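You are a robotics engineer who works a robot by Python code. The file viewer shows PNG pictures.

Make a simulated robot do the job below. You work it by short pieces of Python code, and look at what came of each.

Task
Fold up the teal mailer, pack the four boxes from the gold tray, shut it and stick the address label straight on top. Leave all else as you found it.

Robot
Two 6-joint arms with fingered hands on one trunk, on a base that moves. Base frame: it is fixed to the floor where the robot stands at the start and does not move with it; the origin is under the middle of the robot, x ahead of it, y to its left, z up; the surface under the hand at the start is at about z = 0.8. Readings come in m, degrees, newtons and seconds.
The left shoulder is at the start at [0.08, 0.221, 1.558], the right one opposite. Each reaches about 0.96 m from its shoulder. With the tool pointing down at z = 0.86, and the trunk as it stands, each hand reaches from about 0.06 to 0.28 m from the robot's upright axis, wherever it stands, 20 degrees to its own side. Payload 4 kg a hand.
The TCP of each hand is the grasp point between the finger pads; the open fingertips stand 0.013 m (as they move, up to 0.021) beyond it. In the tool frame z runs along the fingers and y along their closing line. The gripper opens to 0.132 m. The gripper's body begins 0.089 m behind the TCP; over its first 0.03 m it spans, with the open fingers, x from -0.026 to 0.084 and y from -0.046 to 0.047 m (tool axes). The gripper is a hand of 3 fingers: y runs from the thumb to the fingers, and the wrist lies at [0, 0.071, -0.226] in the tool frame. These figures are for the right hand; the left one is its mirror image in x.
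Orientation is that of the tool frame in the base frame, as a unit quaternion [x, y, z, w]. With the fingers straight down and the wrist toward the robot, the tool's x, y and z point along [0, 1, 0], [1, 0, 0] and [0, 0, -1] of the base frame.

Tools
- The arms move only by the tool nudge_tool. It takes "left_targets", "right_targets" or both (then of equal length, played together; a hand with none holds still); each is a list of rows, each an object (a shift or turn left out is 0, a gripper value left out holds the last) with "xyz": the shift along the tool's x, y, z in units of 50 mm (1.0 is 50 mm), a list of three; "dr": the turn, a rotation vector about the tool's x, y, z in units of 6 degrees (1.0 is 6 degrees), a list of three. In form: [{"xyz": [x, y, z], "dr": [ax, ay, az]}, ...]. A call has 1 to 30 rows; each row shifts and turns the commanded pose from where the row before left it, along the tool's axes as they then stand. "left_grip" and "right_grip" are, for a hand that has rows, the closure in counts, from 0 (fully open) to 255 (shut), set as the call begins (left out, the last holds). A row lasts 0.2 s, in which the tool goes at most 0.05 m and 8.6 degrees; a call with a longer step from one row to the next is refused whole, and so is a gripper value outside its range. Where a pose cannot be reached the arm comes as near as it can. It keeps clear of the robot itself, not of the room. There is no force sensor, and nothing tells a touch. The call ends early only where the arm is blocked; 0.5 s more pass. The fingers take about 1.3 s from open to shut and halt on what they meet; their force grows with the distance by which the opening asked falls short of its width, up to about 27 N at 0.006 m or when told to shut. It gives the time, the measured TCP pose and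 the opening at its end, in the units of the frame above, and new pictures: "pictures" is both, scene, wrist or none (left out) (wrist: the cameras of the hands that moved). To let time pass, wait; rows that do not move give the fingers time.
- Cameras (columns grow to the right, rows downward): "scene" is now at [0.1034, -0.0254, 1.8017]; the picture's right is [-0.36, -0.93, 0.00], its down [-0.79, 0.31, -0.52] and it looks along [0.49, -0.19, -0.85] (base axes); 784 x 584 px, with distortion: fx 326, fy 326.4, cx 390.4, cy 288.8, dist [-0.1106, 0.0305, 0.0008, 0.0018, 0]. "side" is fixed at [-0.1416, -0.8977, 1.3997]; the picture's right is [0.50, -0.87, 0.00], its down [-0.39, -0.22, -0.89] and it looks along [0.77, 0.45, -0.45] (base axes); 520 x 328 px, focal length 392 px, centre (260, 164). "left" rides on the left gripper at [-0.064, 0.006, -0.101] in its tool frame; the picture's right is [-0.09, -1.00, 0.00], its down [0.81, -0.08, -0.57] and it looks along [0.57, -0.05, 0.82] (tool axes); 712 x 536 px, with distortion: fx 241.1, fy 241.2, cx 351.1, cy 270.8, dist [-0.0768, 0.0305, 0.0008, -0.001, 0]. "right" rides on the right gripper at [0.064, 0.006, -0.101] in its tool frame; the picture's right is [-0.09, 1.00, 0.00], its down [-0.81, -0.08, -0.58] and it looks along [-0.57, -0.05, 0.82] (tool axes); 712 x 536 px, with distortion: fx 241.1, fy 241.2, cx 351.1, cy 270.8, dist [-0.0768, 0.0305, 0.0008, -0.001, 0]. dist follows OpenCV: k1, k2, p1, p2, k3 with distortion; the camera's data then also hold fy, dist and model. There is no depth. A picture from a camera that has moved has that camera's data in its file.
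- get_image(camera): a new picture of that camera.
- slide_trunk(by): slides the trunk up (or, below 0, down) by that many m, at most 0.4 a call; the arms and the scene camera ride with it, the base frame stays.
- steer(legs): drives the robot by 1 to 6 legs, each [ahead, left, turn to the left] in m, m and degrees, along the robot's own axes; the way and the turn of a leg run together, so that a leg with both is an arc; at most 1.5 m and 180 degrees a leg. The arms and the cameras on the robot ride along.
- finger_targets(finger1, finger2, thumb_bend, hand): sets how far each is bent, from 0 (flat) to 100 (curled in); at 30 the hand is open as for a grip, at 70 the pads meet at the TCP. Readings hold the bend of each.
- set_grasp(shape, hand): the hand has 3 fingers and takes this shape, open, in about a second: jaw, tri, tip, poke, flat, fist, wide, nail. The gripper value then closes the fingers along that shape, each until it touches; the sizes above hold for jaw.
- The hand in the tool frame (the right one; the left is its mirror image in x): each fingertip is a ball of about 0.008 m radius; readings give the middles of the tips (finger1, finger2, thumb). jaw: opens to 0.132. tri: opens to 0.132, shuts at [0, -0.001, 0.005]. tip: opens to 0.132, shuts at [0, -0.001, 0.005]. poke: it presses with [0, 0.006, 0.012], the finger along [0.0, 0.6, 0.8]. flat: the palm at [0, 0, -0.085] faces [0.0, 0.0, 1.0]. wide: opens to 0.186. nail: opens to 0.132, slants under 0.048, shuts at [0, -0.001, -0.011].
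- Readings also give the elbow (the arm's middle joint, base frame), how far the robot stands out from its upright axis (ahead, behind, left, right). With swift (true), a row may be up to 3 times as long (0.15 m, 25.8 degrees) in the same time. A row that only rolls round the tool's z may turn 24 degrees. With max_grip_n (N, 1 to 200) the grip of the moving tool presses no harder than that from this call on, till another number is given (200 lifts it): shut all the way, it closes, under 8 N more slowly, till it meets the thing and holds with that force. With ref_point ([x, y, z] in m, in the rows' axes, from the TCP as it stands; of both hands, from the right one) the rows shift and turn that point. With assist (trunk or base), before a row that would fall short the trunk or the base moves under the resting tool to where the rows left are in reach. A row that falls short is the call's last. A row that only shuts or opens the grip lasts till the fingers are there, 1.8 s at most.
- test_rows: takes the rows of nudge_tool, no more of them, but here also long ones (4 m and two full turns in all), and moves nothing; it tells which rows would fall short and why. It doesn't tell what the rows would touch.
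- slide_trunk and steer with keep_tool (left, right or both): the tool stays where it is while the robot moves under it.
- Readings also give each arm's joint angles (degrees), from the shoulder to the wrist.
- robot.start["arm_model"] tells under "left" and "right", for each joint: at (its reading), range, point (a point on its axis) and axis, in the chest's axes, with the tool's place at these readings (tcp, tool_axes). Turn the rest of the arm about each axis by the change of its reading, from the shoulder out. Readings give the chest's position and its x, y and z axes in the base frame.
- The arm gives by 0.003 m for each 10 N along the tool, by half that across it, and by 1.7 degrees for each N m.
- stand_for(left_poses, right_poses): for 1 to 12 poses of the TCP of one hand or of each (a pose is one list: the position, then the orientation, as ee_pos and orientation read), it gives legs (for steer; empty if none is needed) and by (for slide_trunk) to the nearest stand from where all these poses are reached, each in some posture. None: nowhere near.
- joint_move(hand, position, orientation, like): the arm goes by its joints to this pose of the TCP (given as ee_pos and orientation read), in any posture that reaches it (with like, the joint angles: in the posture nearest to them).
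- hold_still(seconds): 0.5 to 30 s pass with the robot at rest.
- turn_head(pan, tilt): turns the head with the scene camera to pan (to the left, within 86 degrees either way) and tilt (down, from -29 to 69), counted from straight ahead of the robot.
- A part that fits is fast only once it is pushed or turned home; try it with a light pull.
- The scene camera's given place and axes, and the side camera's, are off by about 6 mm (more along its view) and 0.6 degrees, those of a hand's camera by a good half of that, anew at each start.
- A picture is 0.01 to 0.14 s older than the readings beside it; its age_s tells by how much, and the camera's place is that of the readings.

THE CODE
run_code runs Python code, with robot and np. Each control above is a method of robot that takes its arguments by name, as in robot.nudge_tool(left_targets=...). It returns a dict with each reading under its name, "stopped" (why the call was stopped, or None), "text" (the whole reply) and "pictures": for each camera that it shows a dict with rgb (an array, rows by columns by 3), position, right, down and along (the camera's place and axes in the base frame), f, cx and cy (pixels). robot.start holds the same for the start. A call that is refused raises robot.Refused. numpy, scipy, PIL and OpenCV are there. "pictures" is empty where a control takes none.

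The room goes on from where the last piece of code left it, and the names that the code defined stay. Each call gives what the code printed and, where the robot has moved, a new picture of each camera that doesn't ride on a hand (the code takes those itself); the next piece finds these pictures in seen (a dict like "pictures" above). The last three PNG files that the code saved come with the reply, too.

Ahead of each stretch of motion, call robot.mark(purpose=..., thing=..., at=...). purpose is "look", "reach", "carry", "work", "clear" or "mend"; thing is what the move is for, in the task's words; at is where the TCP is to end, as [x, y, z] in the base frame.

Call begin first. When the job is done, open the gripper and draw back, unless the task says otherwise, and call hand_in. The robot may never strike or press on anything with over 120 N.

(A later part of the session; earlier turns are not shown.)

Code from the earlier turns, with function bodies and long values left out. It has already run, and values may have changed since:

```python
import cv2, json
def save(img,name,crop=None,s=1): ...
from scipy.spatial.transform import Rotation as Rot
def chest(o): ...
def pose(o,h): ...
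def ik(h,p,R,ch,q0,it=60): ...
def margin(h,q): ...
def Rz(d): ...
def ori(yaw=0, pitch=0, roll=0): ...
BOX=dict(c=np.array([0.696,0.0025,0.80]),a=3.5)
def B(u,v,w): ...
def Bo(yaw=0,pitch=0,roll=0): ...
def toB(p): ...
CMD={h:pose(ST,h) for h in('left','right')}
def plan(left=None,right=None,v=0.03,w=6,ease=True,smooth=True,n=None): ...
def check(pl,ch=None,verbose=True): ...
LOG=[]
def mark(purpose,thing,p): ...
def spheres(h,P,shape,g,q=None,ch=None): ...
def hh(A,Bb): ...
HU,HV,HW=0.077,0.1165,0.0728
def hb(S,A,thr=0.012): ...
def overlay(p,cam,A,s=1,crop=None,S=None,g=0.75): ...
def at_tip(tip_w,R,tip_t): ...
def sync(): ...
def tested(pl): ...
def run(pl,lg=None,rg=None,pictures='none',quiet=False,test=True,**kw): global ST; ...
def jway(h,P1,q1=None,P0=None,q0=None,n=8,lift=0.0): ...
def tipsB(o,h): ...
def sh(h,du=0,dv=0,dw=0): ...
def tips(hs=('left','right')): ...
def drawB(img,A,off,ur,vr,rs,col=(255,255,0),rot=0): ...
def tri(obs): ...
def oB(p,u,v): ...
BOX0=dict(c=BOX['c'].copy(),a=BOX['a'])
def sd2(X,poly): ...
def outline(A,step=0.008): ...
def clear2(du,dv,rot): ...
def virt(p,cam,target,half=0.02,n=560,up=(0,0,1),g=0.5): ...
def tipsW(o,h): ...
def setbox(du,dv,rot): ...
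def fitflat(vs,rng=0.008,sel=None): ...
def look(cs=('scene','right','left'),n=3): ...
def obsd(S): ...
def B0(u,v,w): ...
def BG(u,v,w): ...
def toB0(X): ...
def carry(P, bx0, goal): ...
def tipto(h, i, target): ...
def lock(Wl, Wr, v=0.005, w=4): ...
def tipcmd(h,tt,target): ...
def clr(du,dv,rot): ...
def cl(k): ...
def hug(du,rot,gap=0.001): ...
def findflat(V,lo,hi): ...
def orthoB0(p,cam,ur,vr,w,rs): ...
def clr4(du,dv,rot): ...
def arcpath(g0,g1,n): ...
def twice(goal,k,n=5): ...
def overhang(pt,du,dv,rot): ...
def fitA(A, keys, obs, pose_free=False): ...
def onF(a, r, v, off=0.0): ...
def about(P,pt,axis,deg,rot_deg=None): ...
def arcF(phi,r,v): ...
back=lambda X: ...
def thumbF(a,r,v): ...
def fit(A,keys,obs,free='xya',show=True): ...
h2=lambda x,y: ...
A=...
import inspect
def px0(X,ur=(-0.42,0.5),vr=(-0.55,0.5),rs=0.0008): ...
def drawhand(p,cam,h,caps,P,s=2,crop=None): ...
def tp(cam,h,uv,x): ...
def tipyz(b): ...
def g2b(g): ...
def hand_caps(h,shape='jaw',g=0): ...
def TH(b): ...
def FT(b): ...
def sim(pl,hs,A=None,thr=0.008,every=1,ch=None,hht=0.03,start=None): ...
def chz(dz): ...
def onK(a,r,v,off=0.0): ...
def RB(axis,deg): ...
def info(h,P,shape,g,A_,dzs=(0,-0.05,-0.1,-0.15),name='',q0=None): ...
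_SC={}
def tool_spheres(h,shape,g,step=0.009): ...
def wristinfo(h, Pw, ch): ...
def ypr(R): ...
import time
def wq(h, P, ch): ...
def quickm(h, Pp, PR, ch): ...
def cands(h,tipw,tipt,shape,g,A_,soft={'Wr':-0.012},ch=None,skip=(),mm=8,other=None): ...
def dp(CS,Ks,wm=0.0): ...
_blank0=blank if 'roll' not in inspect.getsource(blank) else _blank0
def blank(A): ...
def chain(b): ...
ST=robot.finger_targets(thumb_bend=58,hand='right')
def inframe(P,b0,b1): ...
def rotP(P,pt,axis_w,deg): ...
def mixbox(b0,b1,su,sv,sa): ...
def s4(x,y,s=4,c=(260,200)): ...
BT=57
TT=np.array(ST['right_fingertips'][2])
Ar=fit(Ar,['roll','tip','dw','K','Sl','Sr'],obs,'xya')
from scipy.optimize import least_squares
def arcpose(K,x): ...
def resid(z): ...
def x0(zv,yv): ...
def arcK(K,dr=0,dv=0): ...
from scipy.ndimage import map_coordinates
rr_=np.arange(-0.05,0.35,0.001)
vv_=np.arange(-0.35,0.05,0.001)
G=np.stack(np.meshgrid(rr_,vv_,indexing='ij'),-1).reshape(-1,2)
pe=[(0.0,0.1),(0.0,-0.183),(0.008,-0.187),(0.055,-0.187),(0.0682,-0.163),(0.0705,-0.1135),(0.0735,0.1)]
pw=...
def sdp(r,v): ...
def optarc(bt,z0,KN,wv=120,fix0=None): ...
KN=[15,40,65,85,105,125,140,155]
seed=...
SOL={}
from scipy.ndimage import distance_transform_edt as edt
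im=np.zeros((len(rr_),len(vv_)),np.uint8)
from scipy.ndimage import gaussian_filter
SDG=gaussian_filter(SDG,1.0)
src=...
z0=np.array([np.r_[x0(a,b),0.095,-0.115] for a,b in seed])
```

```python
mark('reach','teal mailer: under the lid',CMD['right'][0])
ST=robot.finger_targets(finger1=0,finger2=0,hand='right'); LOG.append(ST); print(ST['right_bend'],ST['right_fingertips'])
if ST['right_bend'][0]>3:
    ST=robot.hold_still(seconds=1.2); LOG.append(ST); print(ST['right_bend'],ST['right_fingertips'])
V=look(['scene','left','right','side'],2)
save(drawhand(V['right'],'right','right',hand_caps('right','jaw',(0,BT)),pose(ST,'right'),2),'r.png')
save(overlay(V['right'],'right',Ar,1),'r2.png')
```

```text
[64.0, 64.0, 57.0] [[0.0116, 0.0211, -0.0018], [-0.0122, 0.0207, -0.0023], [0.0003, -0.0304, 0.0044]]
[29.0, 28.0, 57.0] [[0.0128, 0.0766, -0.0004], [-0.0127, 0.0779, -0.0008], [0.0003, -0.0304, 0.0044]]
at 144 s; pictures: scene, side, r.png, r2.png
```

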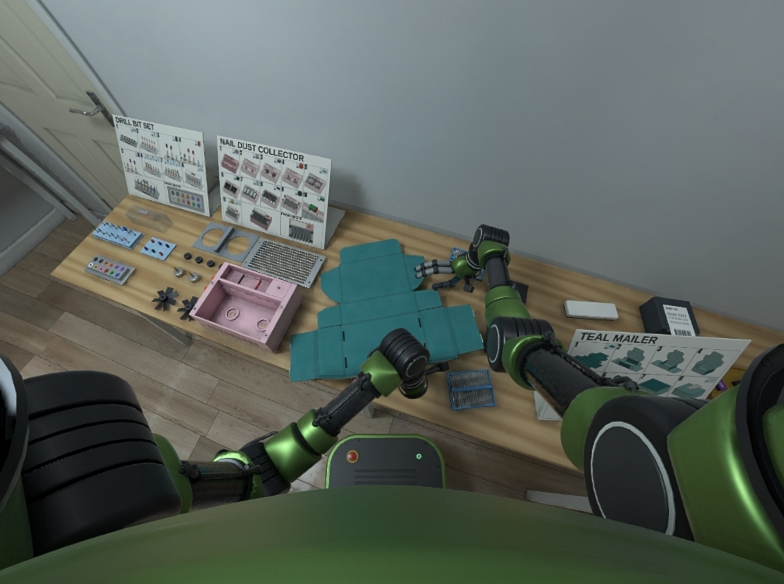

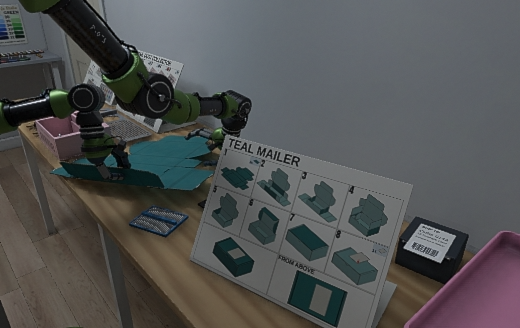

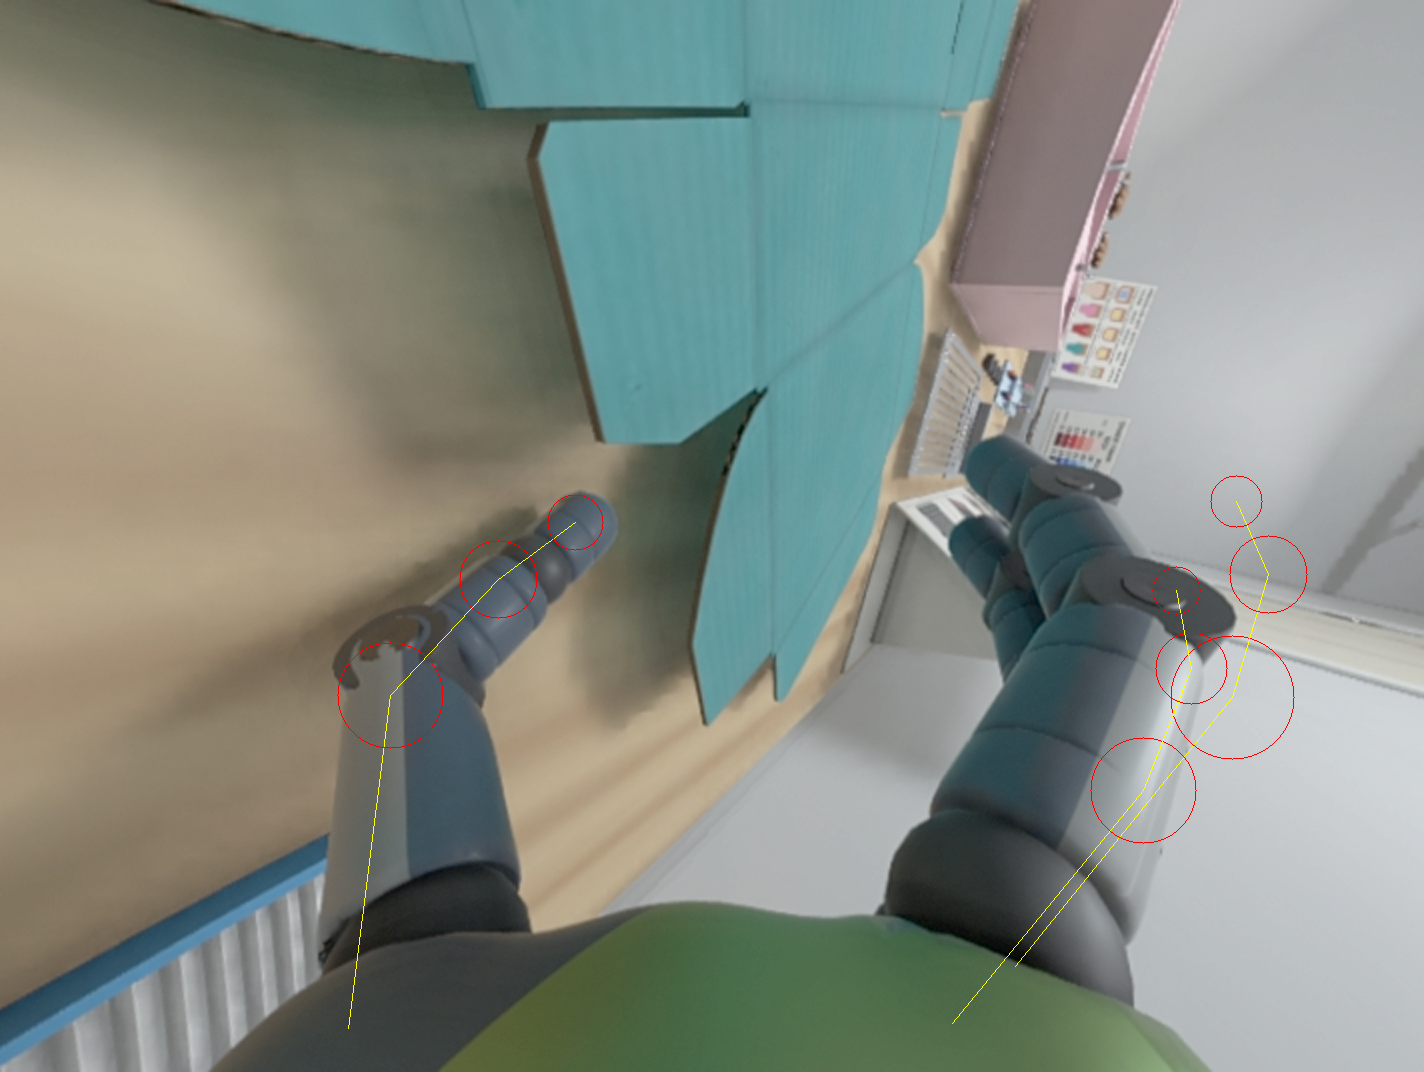

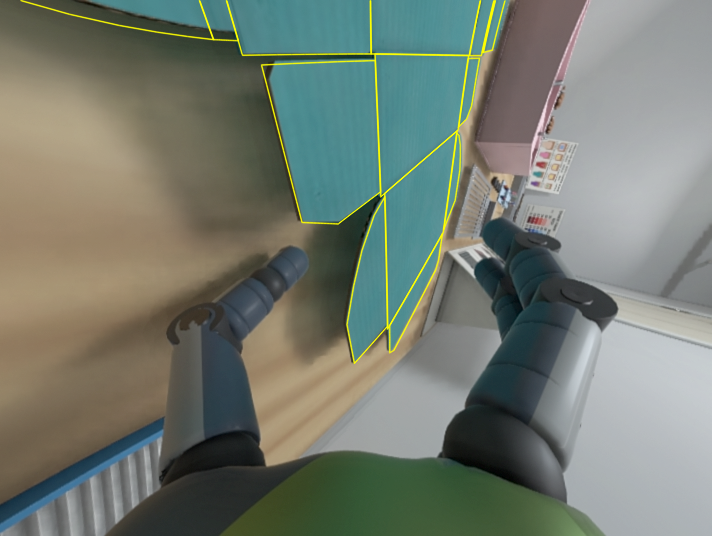

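```python
sync()
Rin=Bo(86,55,0)
Wr=[at_tip(B(0.168,-0.15,0.015),Bo(86,53,0),TT),at_tip(B(0.172,-0.108,0.015),Rin,TT)]
pl=plan(right=Wr,v=0.012)
sim(pl,{'left':('jaw',255,255),'right':('jaw',0,(10,BT))},Ar,thr=0.008)
mark('reach','teal mailer: under the lid',Wr[-1][0])
run(pl); print(ST['right_bend'],ST['right_fingertips'])
V=look(['scene','left','right','side'],2)
save(drawhand(V['right'],'right','right',hand_caps('right','jaw',(0,BT)),pose(ST,'right'),2),'r.png')
save(overlay(V['right'],'right',Ar,1),'r2.png')
```

```text
right rows 8 min margin 37 max err 0.0001 max joint step 3 end q [ -2.  32.   0.  43.  15. -76. -97.]
5  R{Wr: (7, th2)}
6  R{Wr: (5, th1)}
7  R{L: (6, th2), Wr: (3, th1)}
right box [ 0.1734 -0.093   0.04  ] err mm [ 0.2  1.2 -2.5] deg 0.2 w 0.1205 bend [1.0, 1.0, 57.0]
[1.0, 1.0, 57.0] [[0.0119, 0.1026, -0.013], [-0.012, 0.1018, -0.0111], [0.0003, -0.0304, 0.0044]]
at 147 s; pictures: scene, side, r.png, r2.png
```

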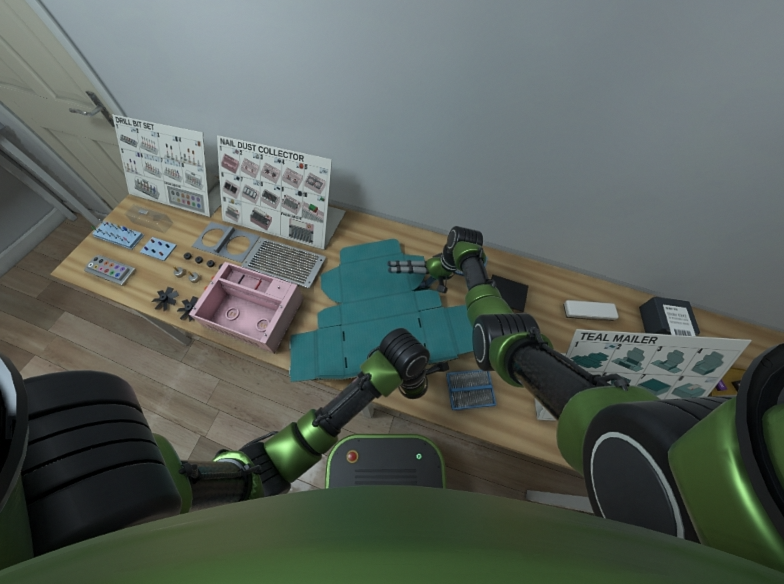

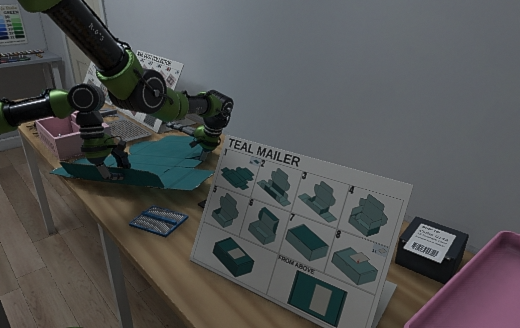

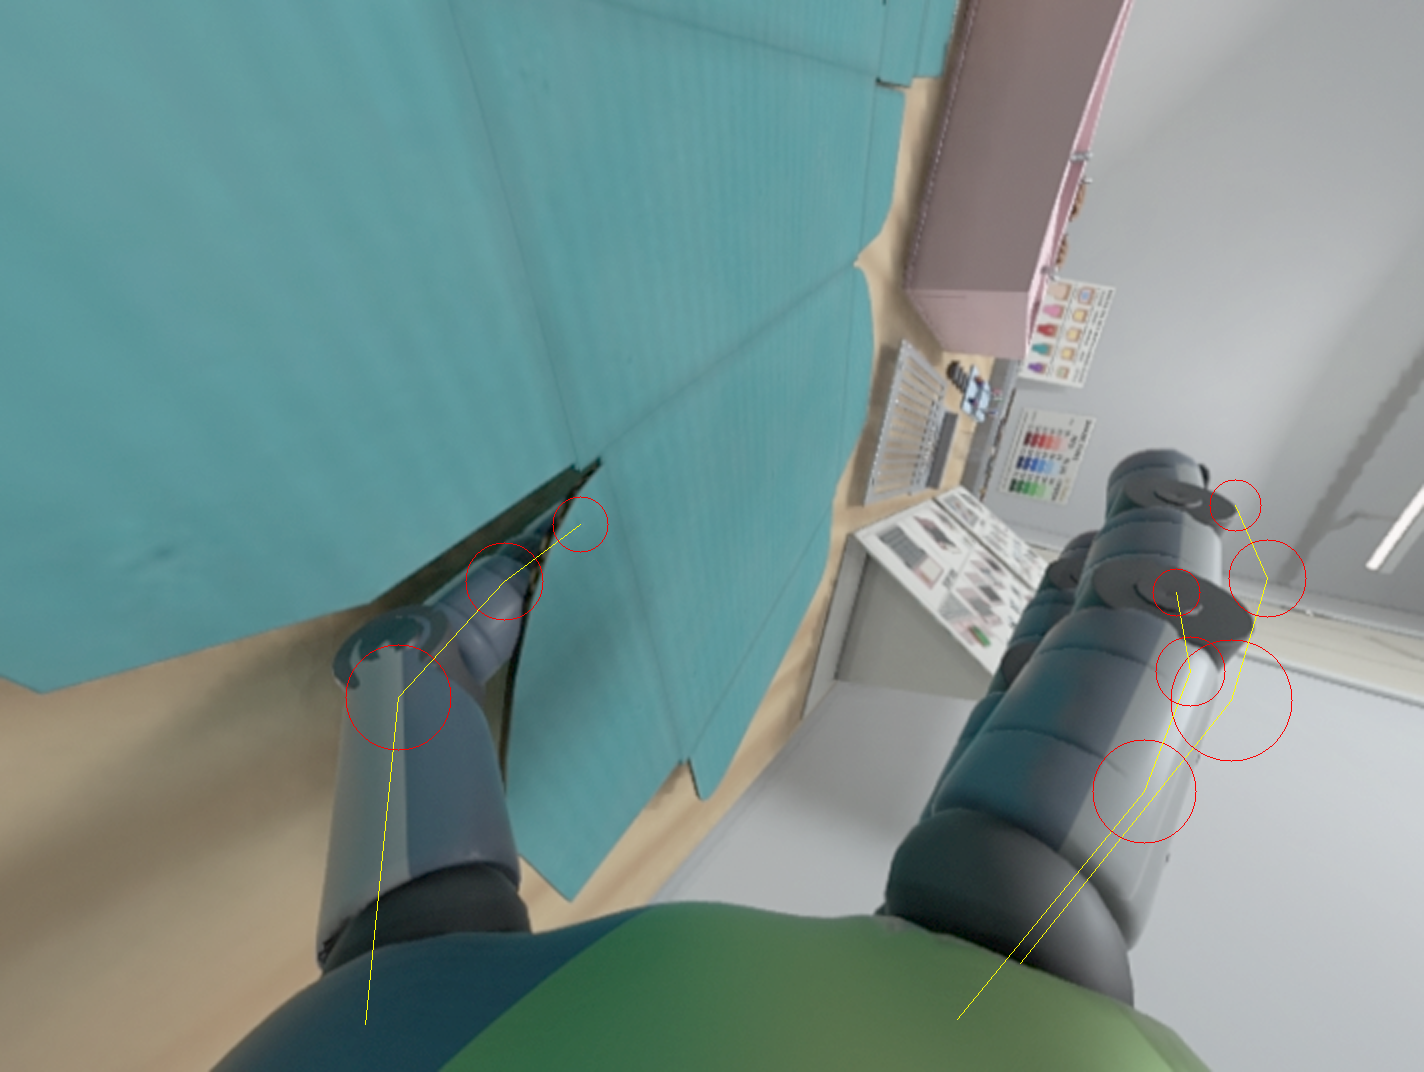

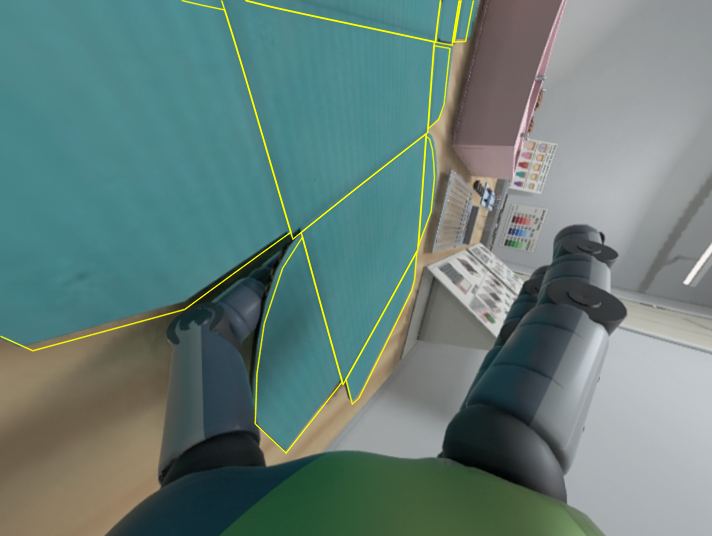

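```python
def tipyz(b):
    if b>=30: return (0.074-(b-30)*0.00165, 0.005-max(0,b-70)*0.0007)
    a=np.radians(22.5+(30-b)*0.6); return (0.033+0.1065*np.sin(a),-0.094+0.1065*np.cos(a))
_SC.clear()
p=toB(CMD['left'][0]); Pd=(B(p[0],p[1]-0.005,0.0405),RB((1,0,0),7.5)@CMD['left'][1])
mark('carry','teal mailer: set the blank down',Pd[0])
run(plan(left=[Pd],v=0.012,w=3))
run({'left':[CMD['left']]},lg=190)
V=look(['scene','left','right'],2)
Ar=dict(A,K=8); b_=dict(BOX)
save(overlay(V['right'],'right',Ar,2),'r.png'); save(overlay(V['scene'],'scene',Ar,4,crop=(260,200,540,420)),'s.png'); save(overlay(V['left'],'left',Ar,2),'l.png')
```

```text
left box [-0.1013 -0.0601  0.0408] err mm [-2.4 -0.4  0.3] deg 0.4 w 0.0 bend [70.0, 69.0, 70.0]
left box [-0.1013 -0.0601  0.0407] err mm [-2.4 -0.4  0.2] deg 0.2 w 0.0344 bend [60.0, 60.0, 59.0]
at 152 s; pictures: scene, side, r.png, s.png, l.png
```

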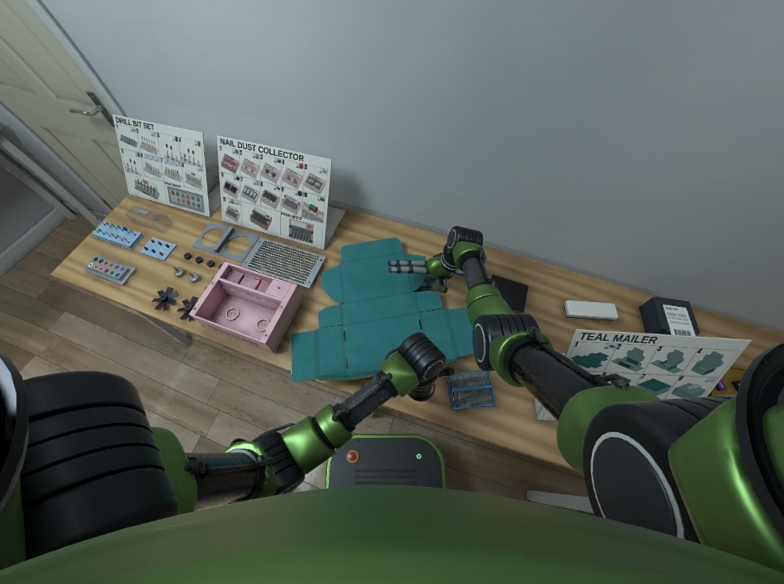

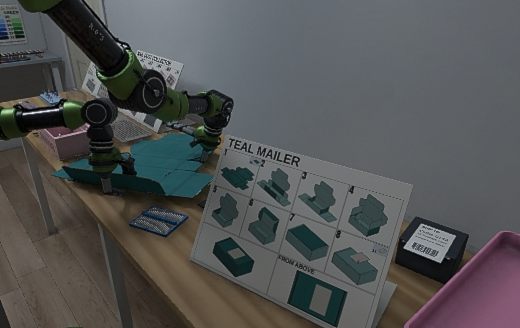

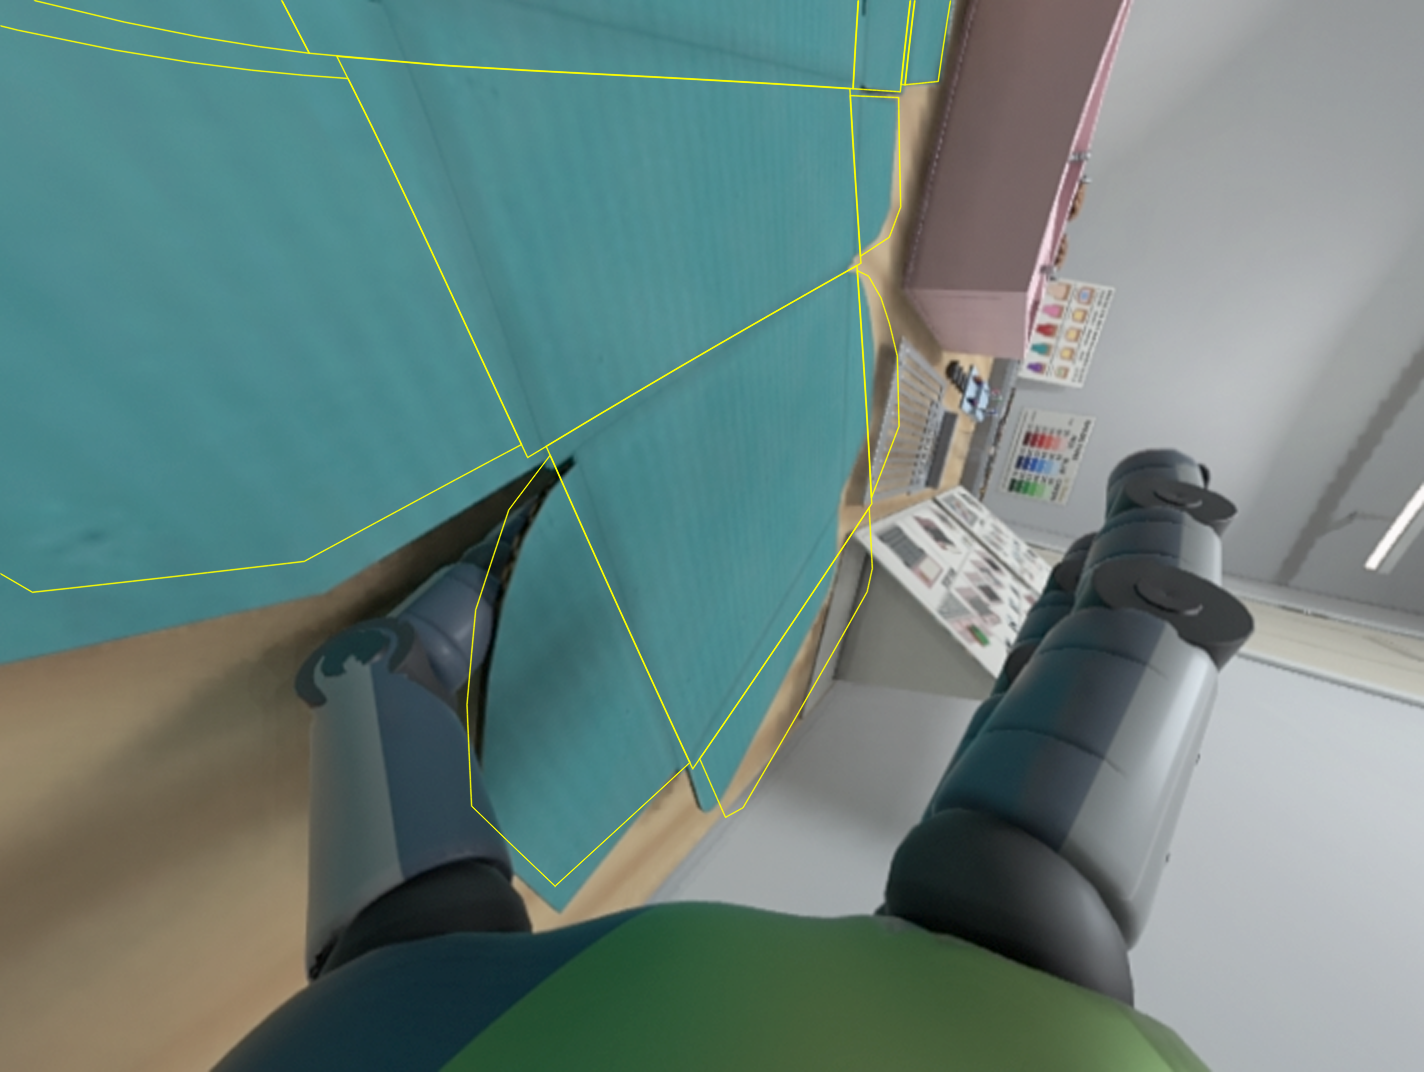

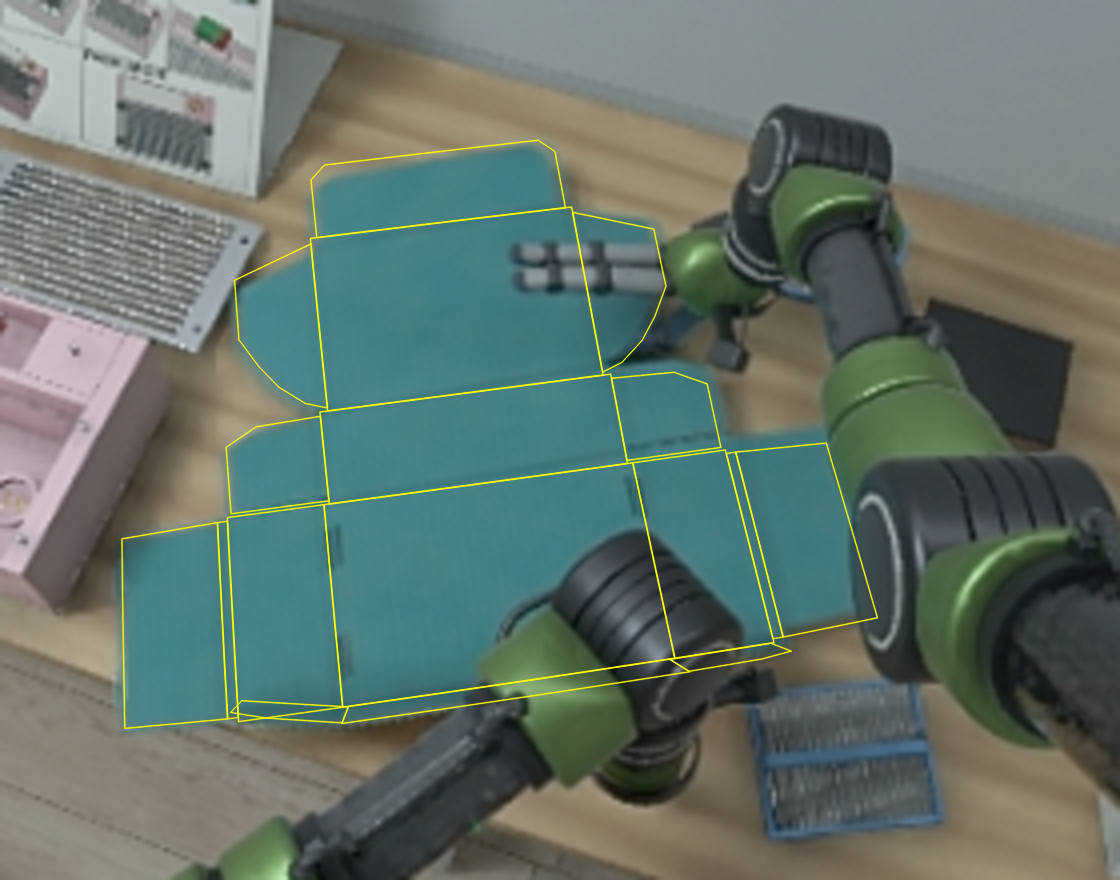

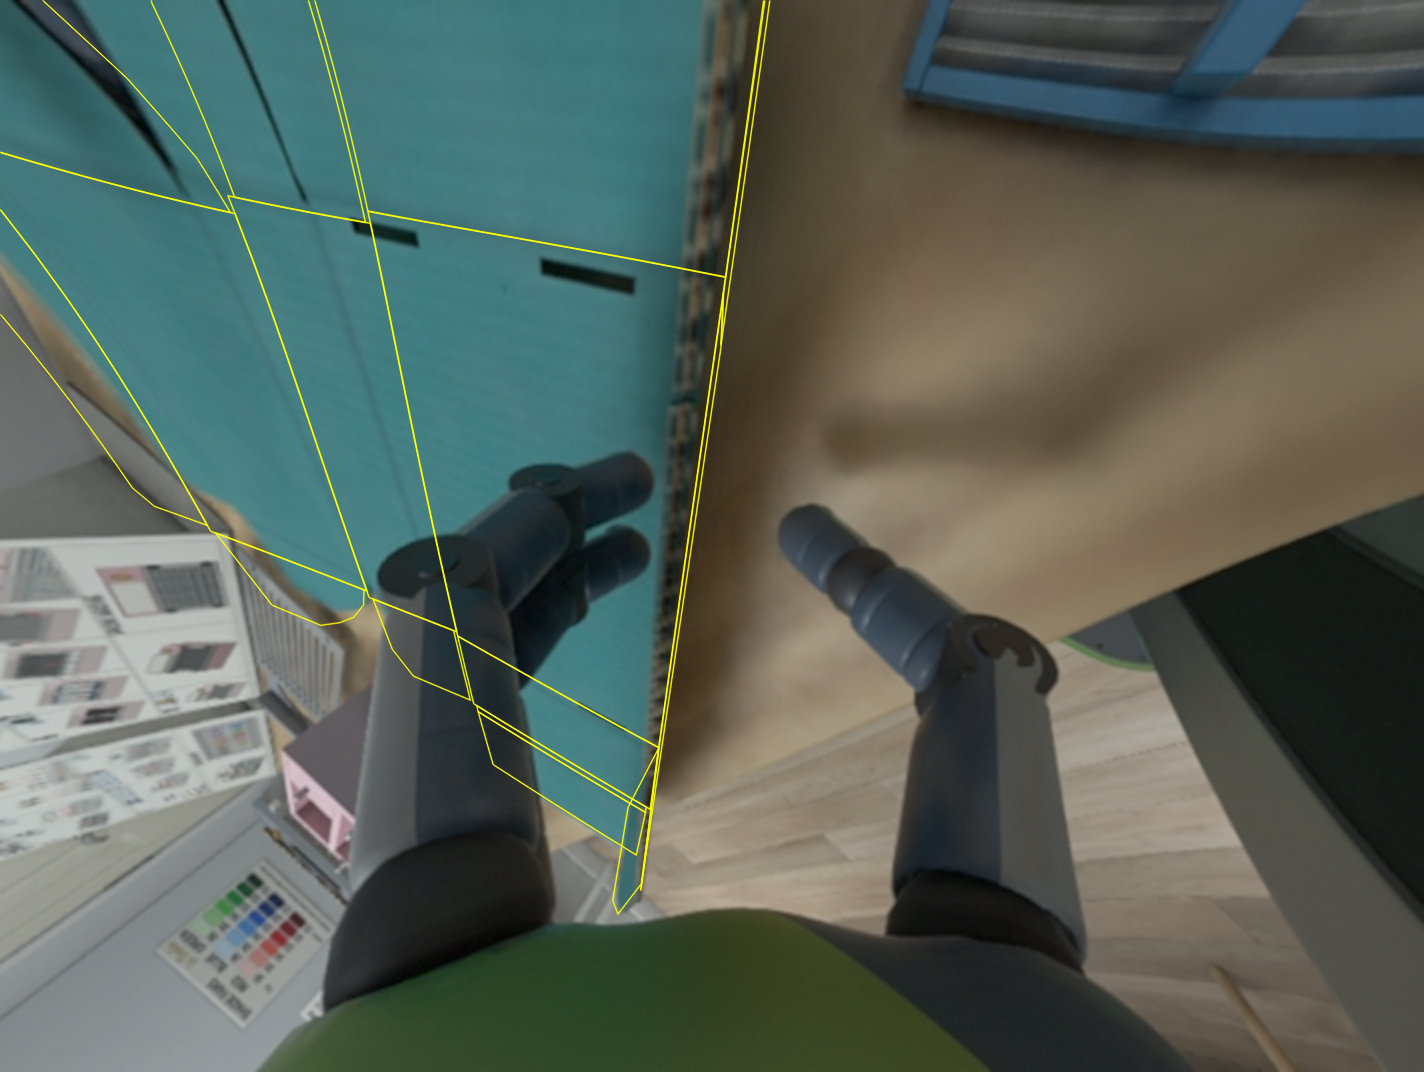

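```python
print(ST['right_bend'],ST['right_fingertips']); tips()
TT=np.array([0.0003,-0.0304,0.0044])
s,res_=optarc(BT,SOL[10,57],KN,fix0=Rot.from_matrix(ori(86,57,0)@ori(90,60,0).T).as_rotvec(),bf=0); ZK=s.x.reshape(-1,5); print(s.cost)
Rh=Bo(0,36,0); TL=np.array([0,-0.010,0.004])
Ph=at_tip(B(-0.005,-0.005,0.007),Rh,TL)
Wl=[sh('left',-0.012,0.004,0.03),at_tip(B(-0.085,-0.04,0.10),Bo(1,30,0),TL),at_tip(B(-0.02,-0.015,0.07),Bo(0,34,0),TL),at_tip(B(-0.005,-0.005,0.03),Rh,TL),Ph]
pl=plan(left=Wl,v=0.02)
sim(pl,{'left':('jaw',190,245),'right':('jaw',0,(0,BT))},dict(A,K=8),thr=0.008)
qh=check(pl,verbose=False)['left'][-1]; SL=spheres('left',Ph,'jaw',245,qh); q=np.array(ST['right_joint angles'])
for K in(15,40,65,80,90,100,110,120,130,142,155):
    P=arcK(K); q,e=ik('right',*P,chest(ST),q,100); S=spheres('right',P,'jaw',(0,BT),q)
    print(K,ypr(P[1]),round(np.interp(K,KN,ZK[:,3]),3),round(np.interp(K,KN,ZK[:,4]),3),hb(S,dict(A,K=K),0.006),obsd(S),hh(S,SL),'| L',hb(SL,dict(A,K=K,L=10),0.012) if K<125 else '',int(margin('right',q)))
```

```text
[1.0, 0.0, 59.0] [[0.0119, 0.1026, -0.013], [-0.0118, 0.1025, -0.0119], [0.0002, -0.0241, 0.0017]]
   left tipsB [[-0.0759, -0.0706, 0.0475], [-0.0777, -0.0472, 0.0463], [-0.1231, -0.0604, 0.0252]] tool [[-0.0116, 0.0253, 0.005], [0.0118, 0.0242, 0.0052], [0.0009, -0.0264, 0.0043]]
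   right tipsB [[0.1645, -0.044, 0.1312], [0.1882, -0.0448, 0.1306], [0.1723, -0.1054, 0.019]] tool [[0.0119, 0.1026, -0.013], [-0.0118, 0.1025, -0.0119], [0.0002, -0.0241, 0.0017]]
13.559243149124772
left rows 14 min margin 4 max err 0.0002 max joint step 3 end q [-40.  -3.   0.  92.   3. -92.  48.]
0  L{F: (0, f22)}
1  L{F: (-3, f22)}
2  L{F: (4, th2)}
13  L{base: (-2, th2), TABLE: (0, th2)}
15 ('z', [0.14, 0.88, -0.45], 'y', [-0.11, 0.47, 0.88]) 0.095 -0.113 {'L': (3, 'th2'), 'Wr': (1, 'th1'), 'table': (3, 'th1')} {'TABLE': (5, 'th1')} (0.1143, 'fore', 'wrist') | L {'base': (-2, 'th2'), 'F': (9, 'palm'), 'table': (-2, 'th2')} 45
40 ('z', [0.17, 0.94, -0.29], 'y', [-0.22, 0.32, 0.92]) 0.094 -0.11 {'L': (2, 'th2'), 'Wr': (2, 'th2')} {} (0.1265, 'fore', 'wrist') | L {'base': (-2, 'th2'), 'F': (9, 'palm'), 'table': (-2, 'th2')} 41
65 ('z', [0.15, 0.98, -0.14], 'y', [-0.32, 0.19, 0.93]) 0.095 -0.11 {'L': (2, 'th2'), 'Wr': (2, 'th2')} {} (0.111, 'f12', 'wrist') | L {'base': (-2, 'th2'), 'F': (9, 'palm'), 'table': (-2, 'th2')} 38
80 ('z', [0.1, 0.99, -0.05], 'y', [-0.39, 0.09, 0.92]) 0.096 -0.111 {'L': (3, 'th2'), 'Wr': (2, 'th2')} {} (0.096, 'f12', 'wrist') | L {'base': (-2, 'th2'), 'F': (9, 'palm'), 'table': (-2, 'th2')} 35
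90 ('z', [0.05, 1.0, 0.0], 'y', [-0.43, 0.02, 0.9]) 0.097 -0.113 {'L': (3, 'th2'), 'Wr': (2, 'th2')} {} (0.0904, 'f12', 'wrist') | L {'base': (-2, 'th2'), 'F': (9, 'palm'), 'table': (-2, 'th2')} 32
100 ('z', [-0.01, 1.0, 0.05], 'y', [-0.46, -0.05, 0.89]) 0.099 -0.115 {'L': (5, 'th2'), 'Wr': (2, 'th2')} {} (0.0894, 'f12', 'wrist') | L {'base': (-2, 'th2'), 'F': (9, 'palm'), 'table': (-2, 'th2')} 29
110 ('z', [-0.08, 1.0, 0.06], 'y', [-0.47, -0.09, 0.88]) 0.1 -0.115 {'L': (5, 'th2'), 'eKr': (5, 'th0'), 'Wr': (2, 'th2')} {} (0.0884, 'f12', 'wrist') | L {'base': (-2, 'th2'), 'F': (9, 'palm'), 'L': (9, 'wrist'), 'T': (-34, 'wrist'), 'table': (-2, 'th2')} 26
120 ('z', [-0.13, 0.99, 0.04], 'y', [-0.48, -0.1, 0.87]) 0.099 -0.115 {'L': (5, 'th2'), 'eKr': (3, 'th0'), 'Wr': (2, 'th2')} {} (0.0795, 'th2', 'cam') | L {'base': (-2, 'th2'), 'F': (9, 'palm'), 'L': (-15, 'neck'), 'T': (-35, 'neck'), 'table': (-2, 'th2')} 25
130 ('z', [-0.17, 0.98, -0.02], 'y', [-0.5, -0.07, 0.86]) 0.096 -0.112 {'L': (3, 'th2'), 'eKr': (2, 'th0'), 'Wr': (2, 'th2')} {} (0.0686, 'th2', 'cam') | L  24
142 ('z', [-0.2, 0.97, -0.14], 'y', [-0.53, 0.02, 0.85]) 0.092 -0.106 {'L': (2, 'th2'), 'eKr': (3, 'th1'), 'Wr': (2, 'th2')} {} (0.0592, 'f12', 'cam') | L  25
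155 ('z', [-0.23, 0.94, -0.26], 'y', [-0.57, 0.09, 0.82]) 0.092 -0.105 {'L': (2, 'th2'), 'eKr': (3, 'th1'), 'Wr': (2, 'th2')} {} (0.0426, 'f12', 'cam') | L  24
at 152 s; pictures: none, as the robot has not moved
```

```python
W1=[(sh('left',-0.008,0.004,0.025)[0],Bo(2,29,0)),(B(-0.117,-0.045,0.095),Bo(1,34,0)),(B(-0.085,-0.035,0.108),Bo(0,36,0))]
pl=plan(left=W1,v=0.02,ease=False)
sim(pl,{'left':('jaw',190,190),'right':('jaw',0,(0,BT))},dict(A,F=70,K=8),thr=0.008)
mark('reach','teal mailer: hold the base down',Ph[0])
run(pl)
pl=plan(left=[at_tip(B(-0.025,-0.012,0.075),Rh,TL),at_tip(B(-0.005,-0.005,0.035),Rh,TL),at_tip(B(-0.005,-0.005,0.018),Rh,TL),at_tip(B(-0.005,-0.005,0.005),Rh,TL)],v=0.016)
run(pl,lg=250); tips()
V=look(['scene','left','right'],2)
Ar=dict(A,K=15)
save(overlay(V['right'],'right',Ar,2),'r.png'); save(overlay(V['scene'],'scene',Ar,4,crop=(260,200,540,420)),'s.png'); save(overlay(V['left'],'left',Ar,2),'l.png')
```

```text
left rows 5 min margin 8 max err 0.0000 max joint step 4 end q [ -54.   -6.    0.  111.    4. -107.   64.]
1  HH(0.0286, wrist, fore)
left box [-0.0849 -0.0345  0.1077] err mm [ 0.1  0.5 -0.3] deg 0.3 w 0.0346 bend [60.0, 60.0, 59.0]
left box [-0.0013 -0.0081  0.0182] err mm [-2.1 -3.1  4. ] deg 0.5 w 0.0017 bend [69.0, 69.0, 73.0]
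   left tipsB [[0.0089, -0.0203, 0.0193], [0.0092, 0.0042, 0.0196], [-0.0052, -0.008, 0.0114]] tool [[-0.0122, 0.0089, 0.0051], [0.0123, 0.0094, 0.0051], [0.0001, -0.0071, 0.0031]]
   right tipsB [[0.1643, -0.0443, 0.1319], [0.188, -0.0448, 0.1323], [0.1719, -0.1136, 0.0046]] tool [[0.0119, 0.1026, -0.013], [-0.0118, 0.1035, -0.0122], [0.0002, -0.041, 0.0039]]
at 157 s; pictures: scene, side, r.png, s.png, l.png
```

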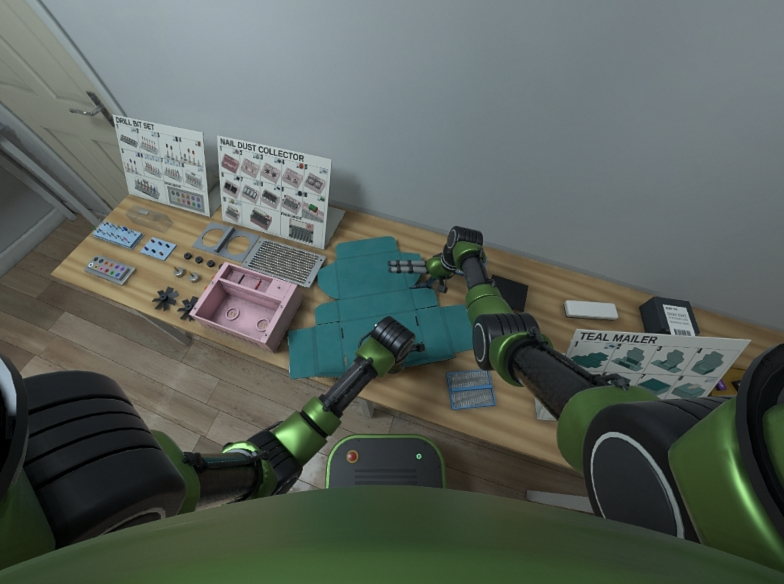

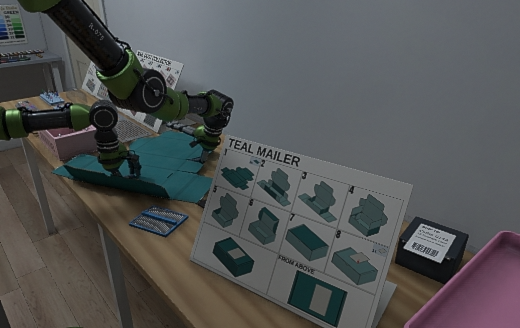

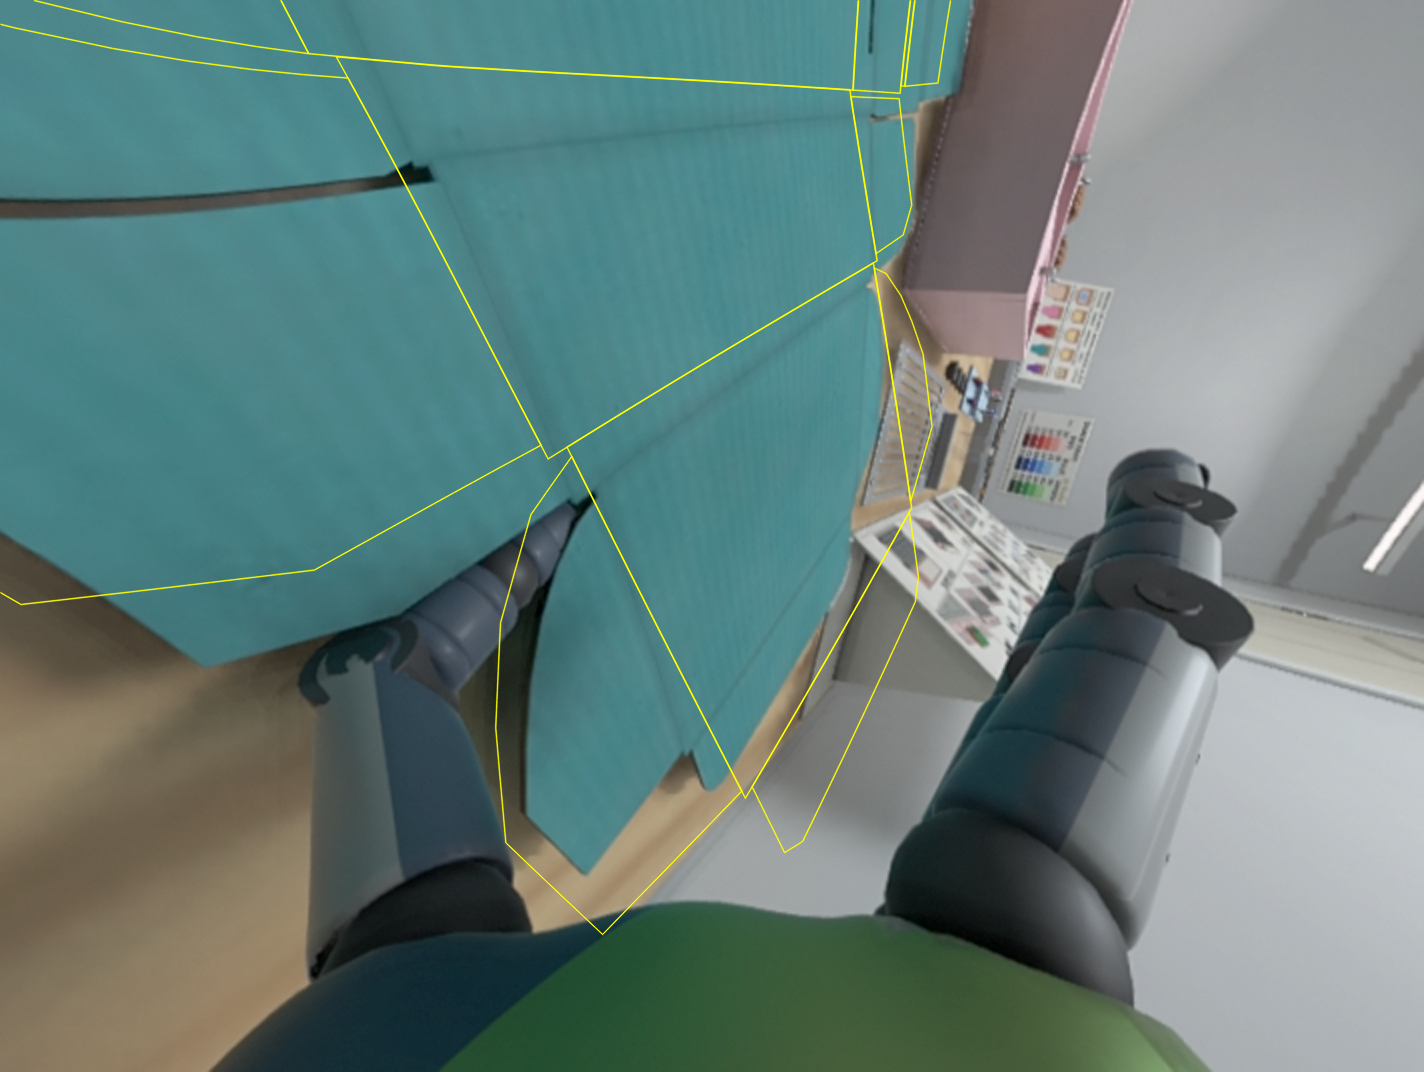

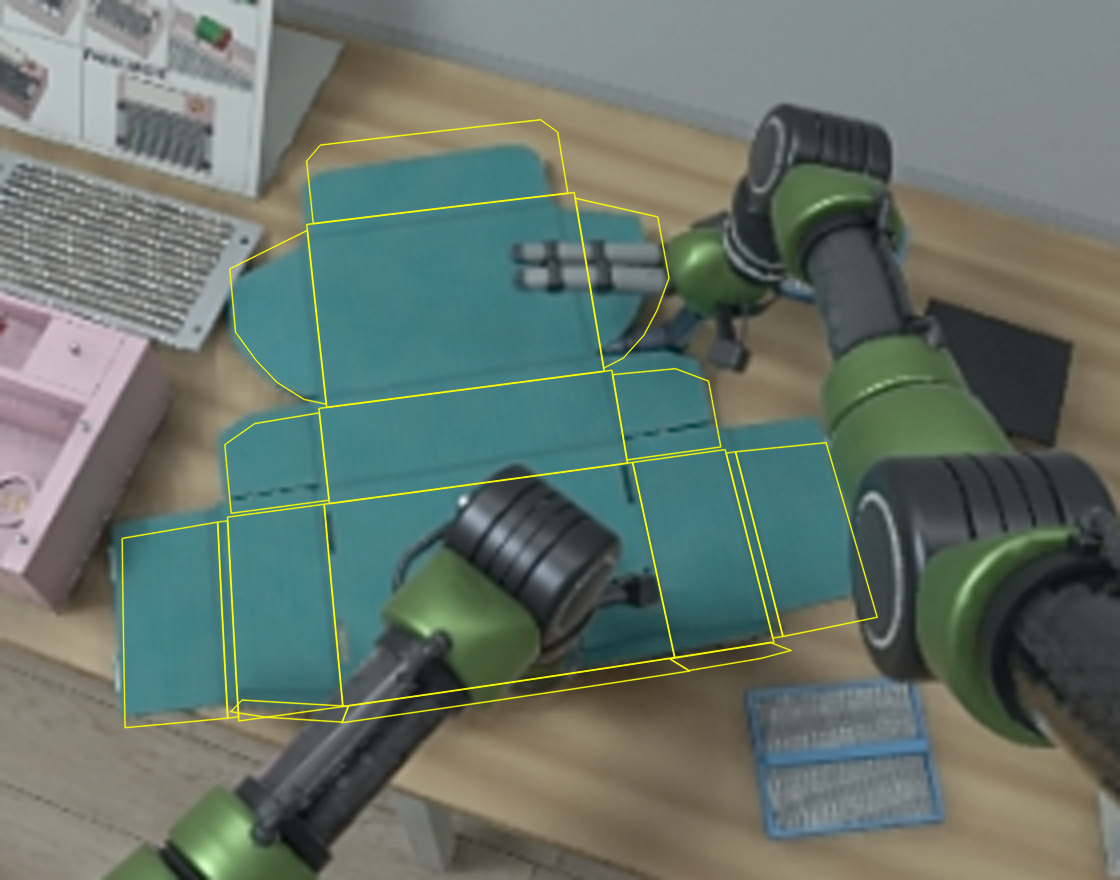

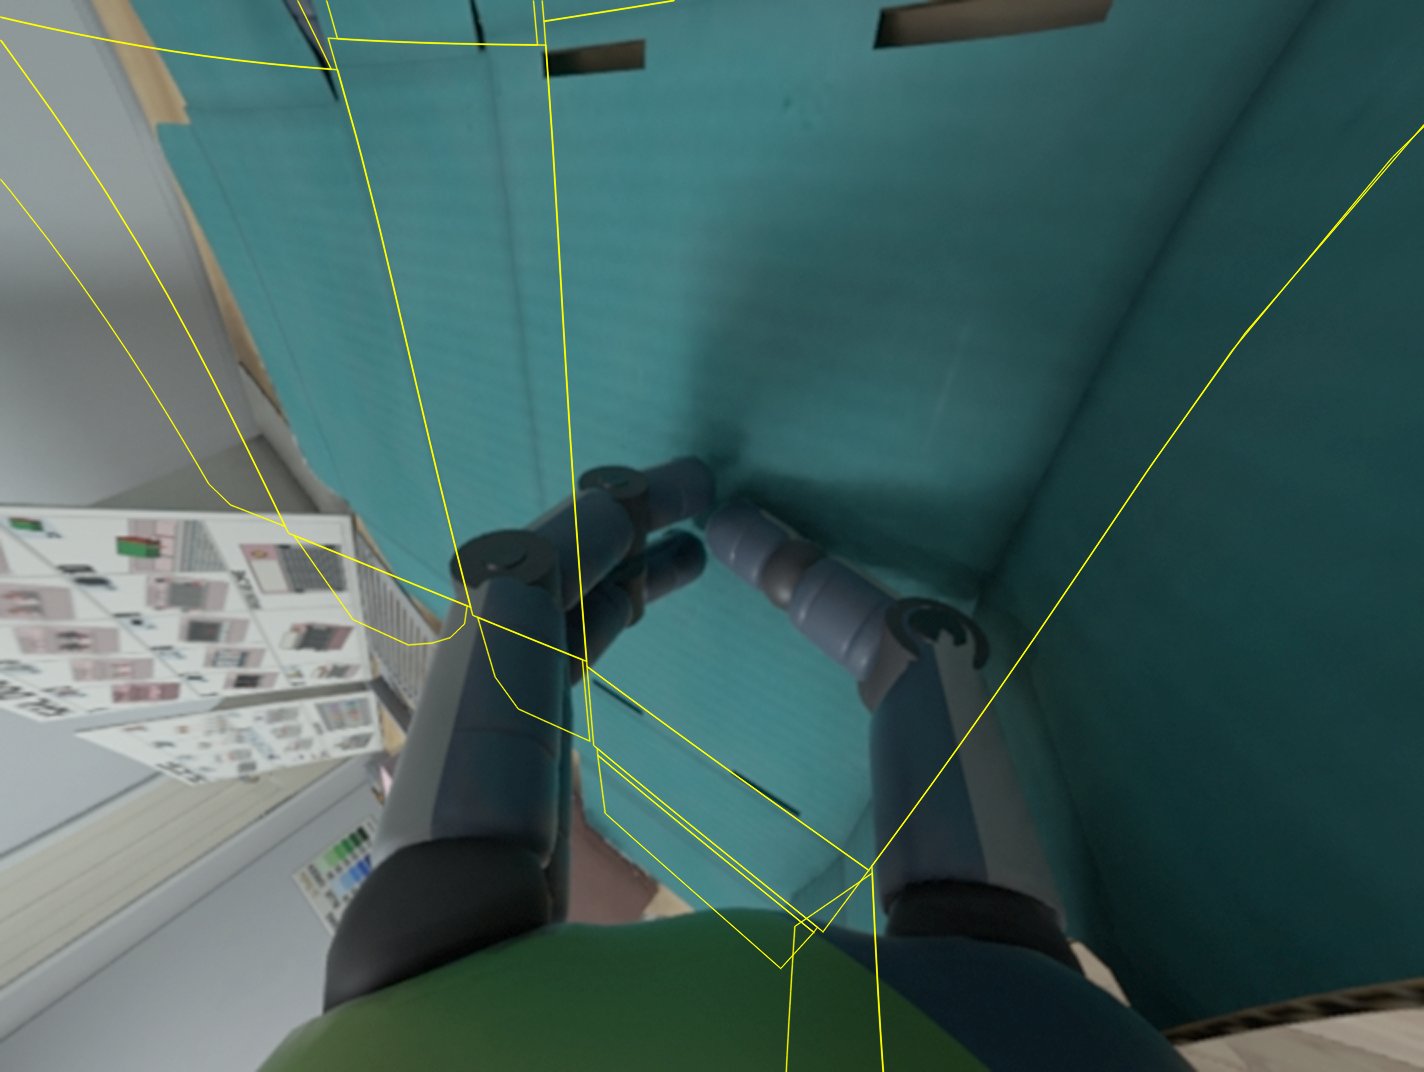

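```python
FEAT2={}
for sn,sv in(('l',1),('r',-1)):
    for kn,su in(('F',-1),('K',1)):
        FEAT2['slot'+kn+sn]=np.array([[su*0.025,sv*0.109,0],[su*0.057,sv*0.109,0],[su*0.057,sv*0.114,0],[su*0.025,sv*0.114,0]])
_blank00=_blank0
def _blank0(A):
    Pn=_blank00(A)
    if A.get('feat'): Pn.update(FEAT2)
    return Pn
R_,L_,S_=V['right'],V['left'],V['scene']
obs=[('right',R_,('eKr',2),h2(208,666)),('right',R_,('eKr',4),h2(572,501)),('right',R_,('eKr',0),h2(437,181)),('right',R_,('Wr',5),h2(585,874)),('right',R_,('Wr',4),h2(526,812)),('right',R_,('eKl',0),h2(873,121)),
('left',L_,('slotKr',0),h2(645,68)),('left',L_,('slotKr',1),h2(545,77)),('left',L_,('slotFr',0),h2(875,48)),('left',L_,('slotFr',1),h2(1105,21)),('left',L_,('slotKl',0),h2(643,712)),('left',L_,('slotFl',1),h2(800,814)),('left',L_,('T',0),h2(190,123)),('left',L_,('eKr',0),h2(480,50)),
('scene',S_,('Il',1),s4(122,714)),('scene',S_,('Il',2),s4(114,524)),('scene',S_,('Ir',2),s4(818,419)),('scene',S_,('Wr',5),s4(641,214))]
Ar=fit(dict(A,K=10,feat=1,roll=0,tip=0,L=0),['roll','tip','K','L'],obs,'xya')
Ar.pop('feat'); tips()
o_=toB0(BOX['c']); print(clear2(o_[0],o_[1],BOX['a']-BOX0['a']))
save(overlay(V['left'],'left',Ar,1),'l.png'); save(overlay(V['side'],'side',Ar,5,crop=(40,100,240,230)),'s.png')
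```

```text
{'roll': 0.5, 'tip': 3.5, 'K': 6.4, 'L': -8.8} box [-0.0818  0.0162  0.    ] 6.57 res [ -2.1  -0.1   4.5  -3.9  -0.8   1.   -3.8  -2.1  -3.6  -0.   -0.9  -1.3
  -0.7   0.8  -2.    1.2  -0.8   0.3  -0.7  -1.2  -1.4   0.4   1.9   0.2
 -10.2   0.1  -1.    5.4   0.5   1.2  -0.1   0.7  -0.4  -0.3  -0.7   0.6]
   left tipsB [[-0.0039, -0.022, 0.0193], [-0.003, 0.0024, 0.0196], [-0.0177, -0.0094, 0.0114]] tool [[-0.0122, 0.0089, 0.0051], [0.0123, 0.0094, 0.0051], [0.0001, -0.0071, 0.0031]]
   right tipsB [[0.1508, -0.05, 0.1319], [0.1745, -0.0511, 0.1323], [0.1566, -0.1194, 0.0046]] tool [[0.0119, 0.1026, -0.013], [-0.0118, 0.1035, -0.0122], [0.0002, -0.041, 0.0039]]
{'pink': 0.00960690328254872, 'grille': -0.0022025517270045573, 'cardL': 0.03689013744346817, 'filtF': 0.04644701342589813, 'pad1': 0.013929021880773159, 'pad2': 0.07666972569975769, 'filtB': 0.07956405509345076, 'cardR': 0.15234245498000168, 'wall': 0.0735252065355244}
Traceback (most recent call last):
  File "code109", line 17, in <module>
    save(overlay(V['left'],'left',Ar,1),'l.png'); save(overlay(V['side'],'side',Ar,5,crop=(40,100,240,230)),'s.png')
                                                               ~^^^^^^^^
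KeyError: 'side'
at 157 s; pictures: l.png
```

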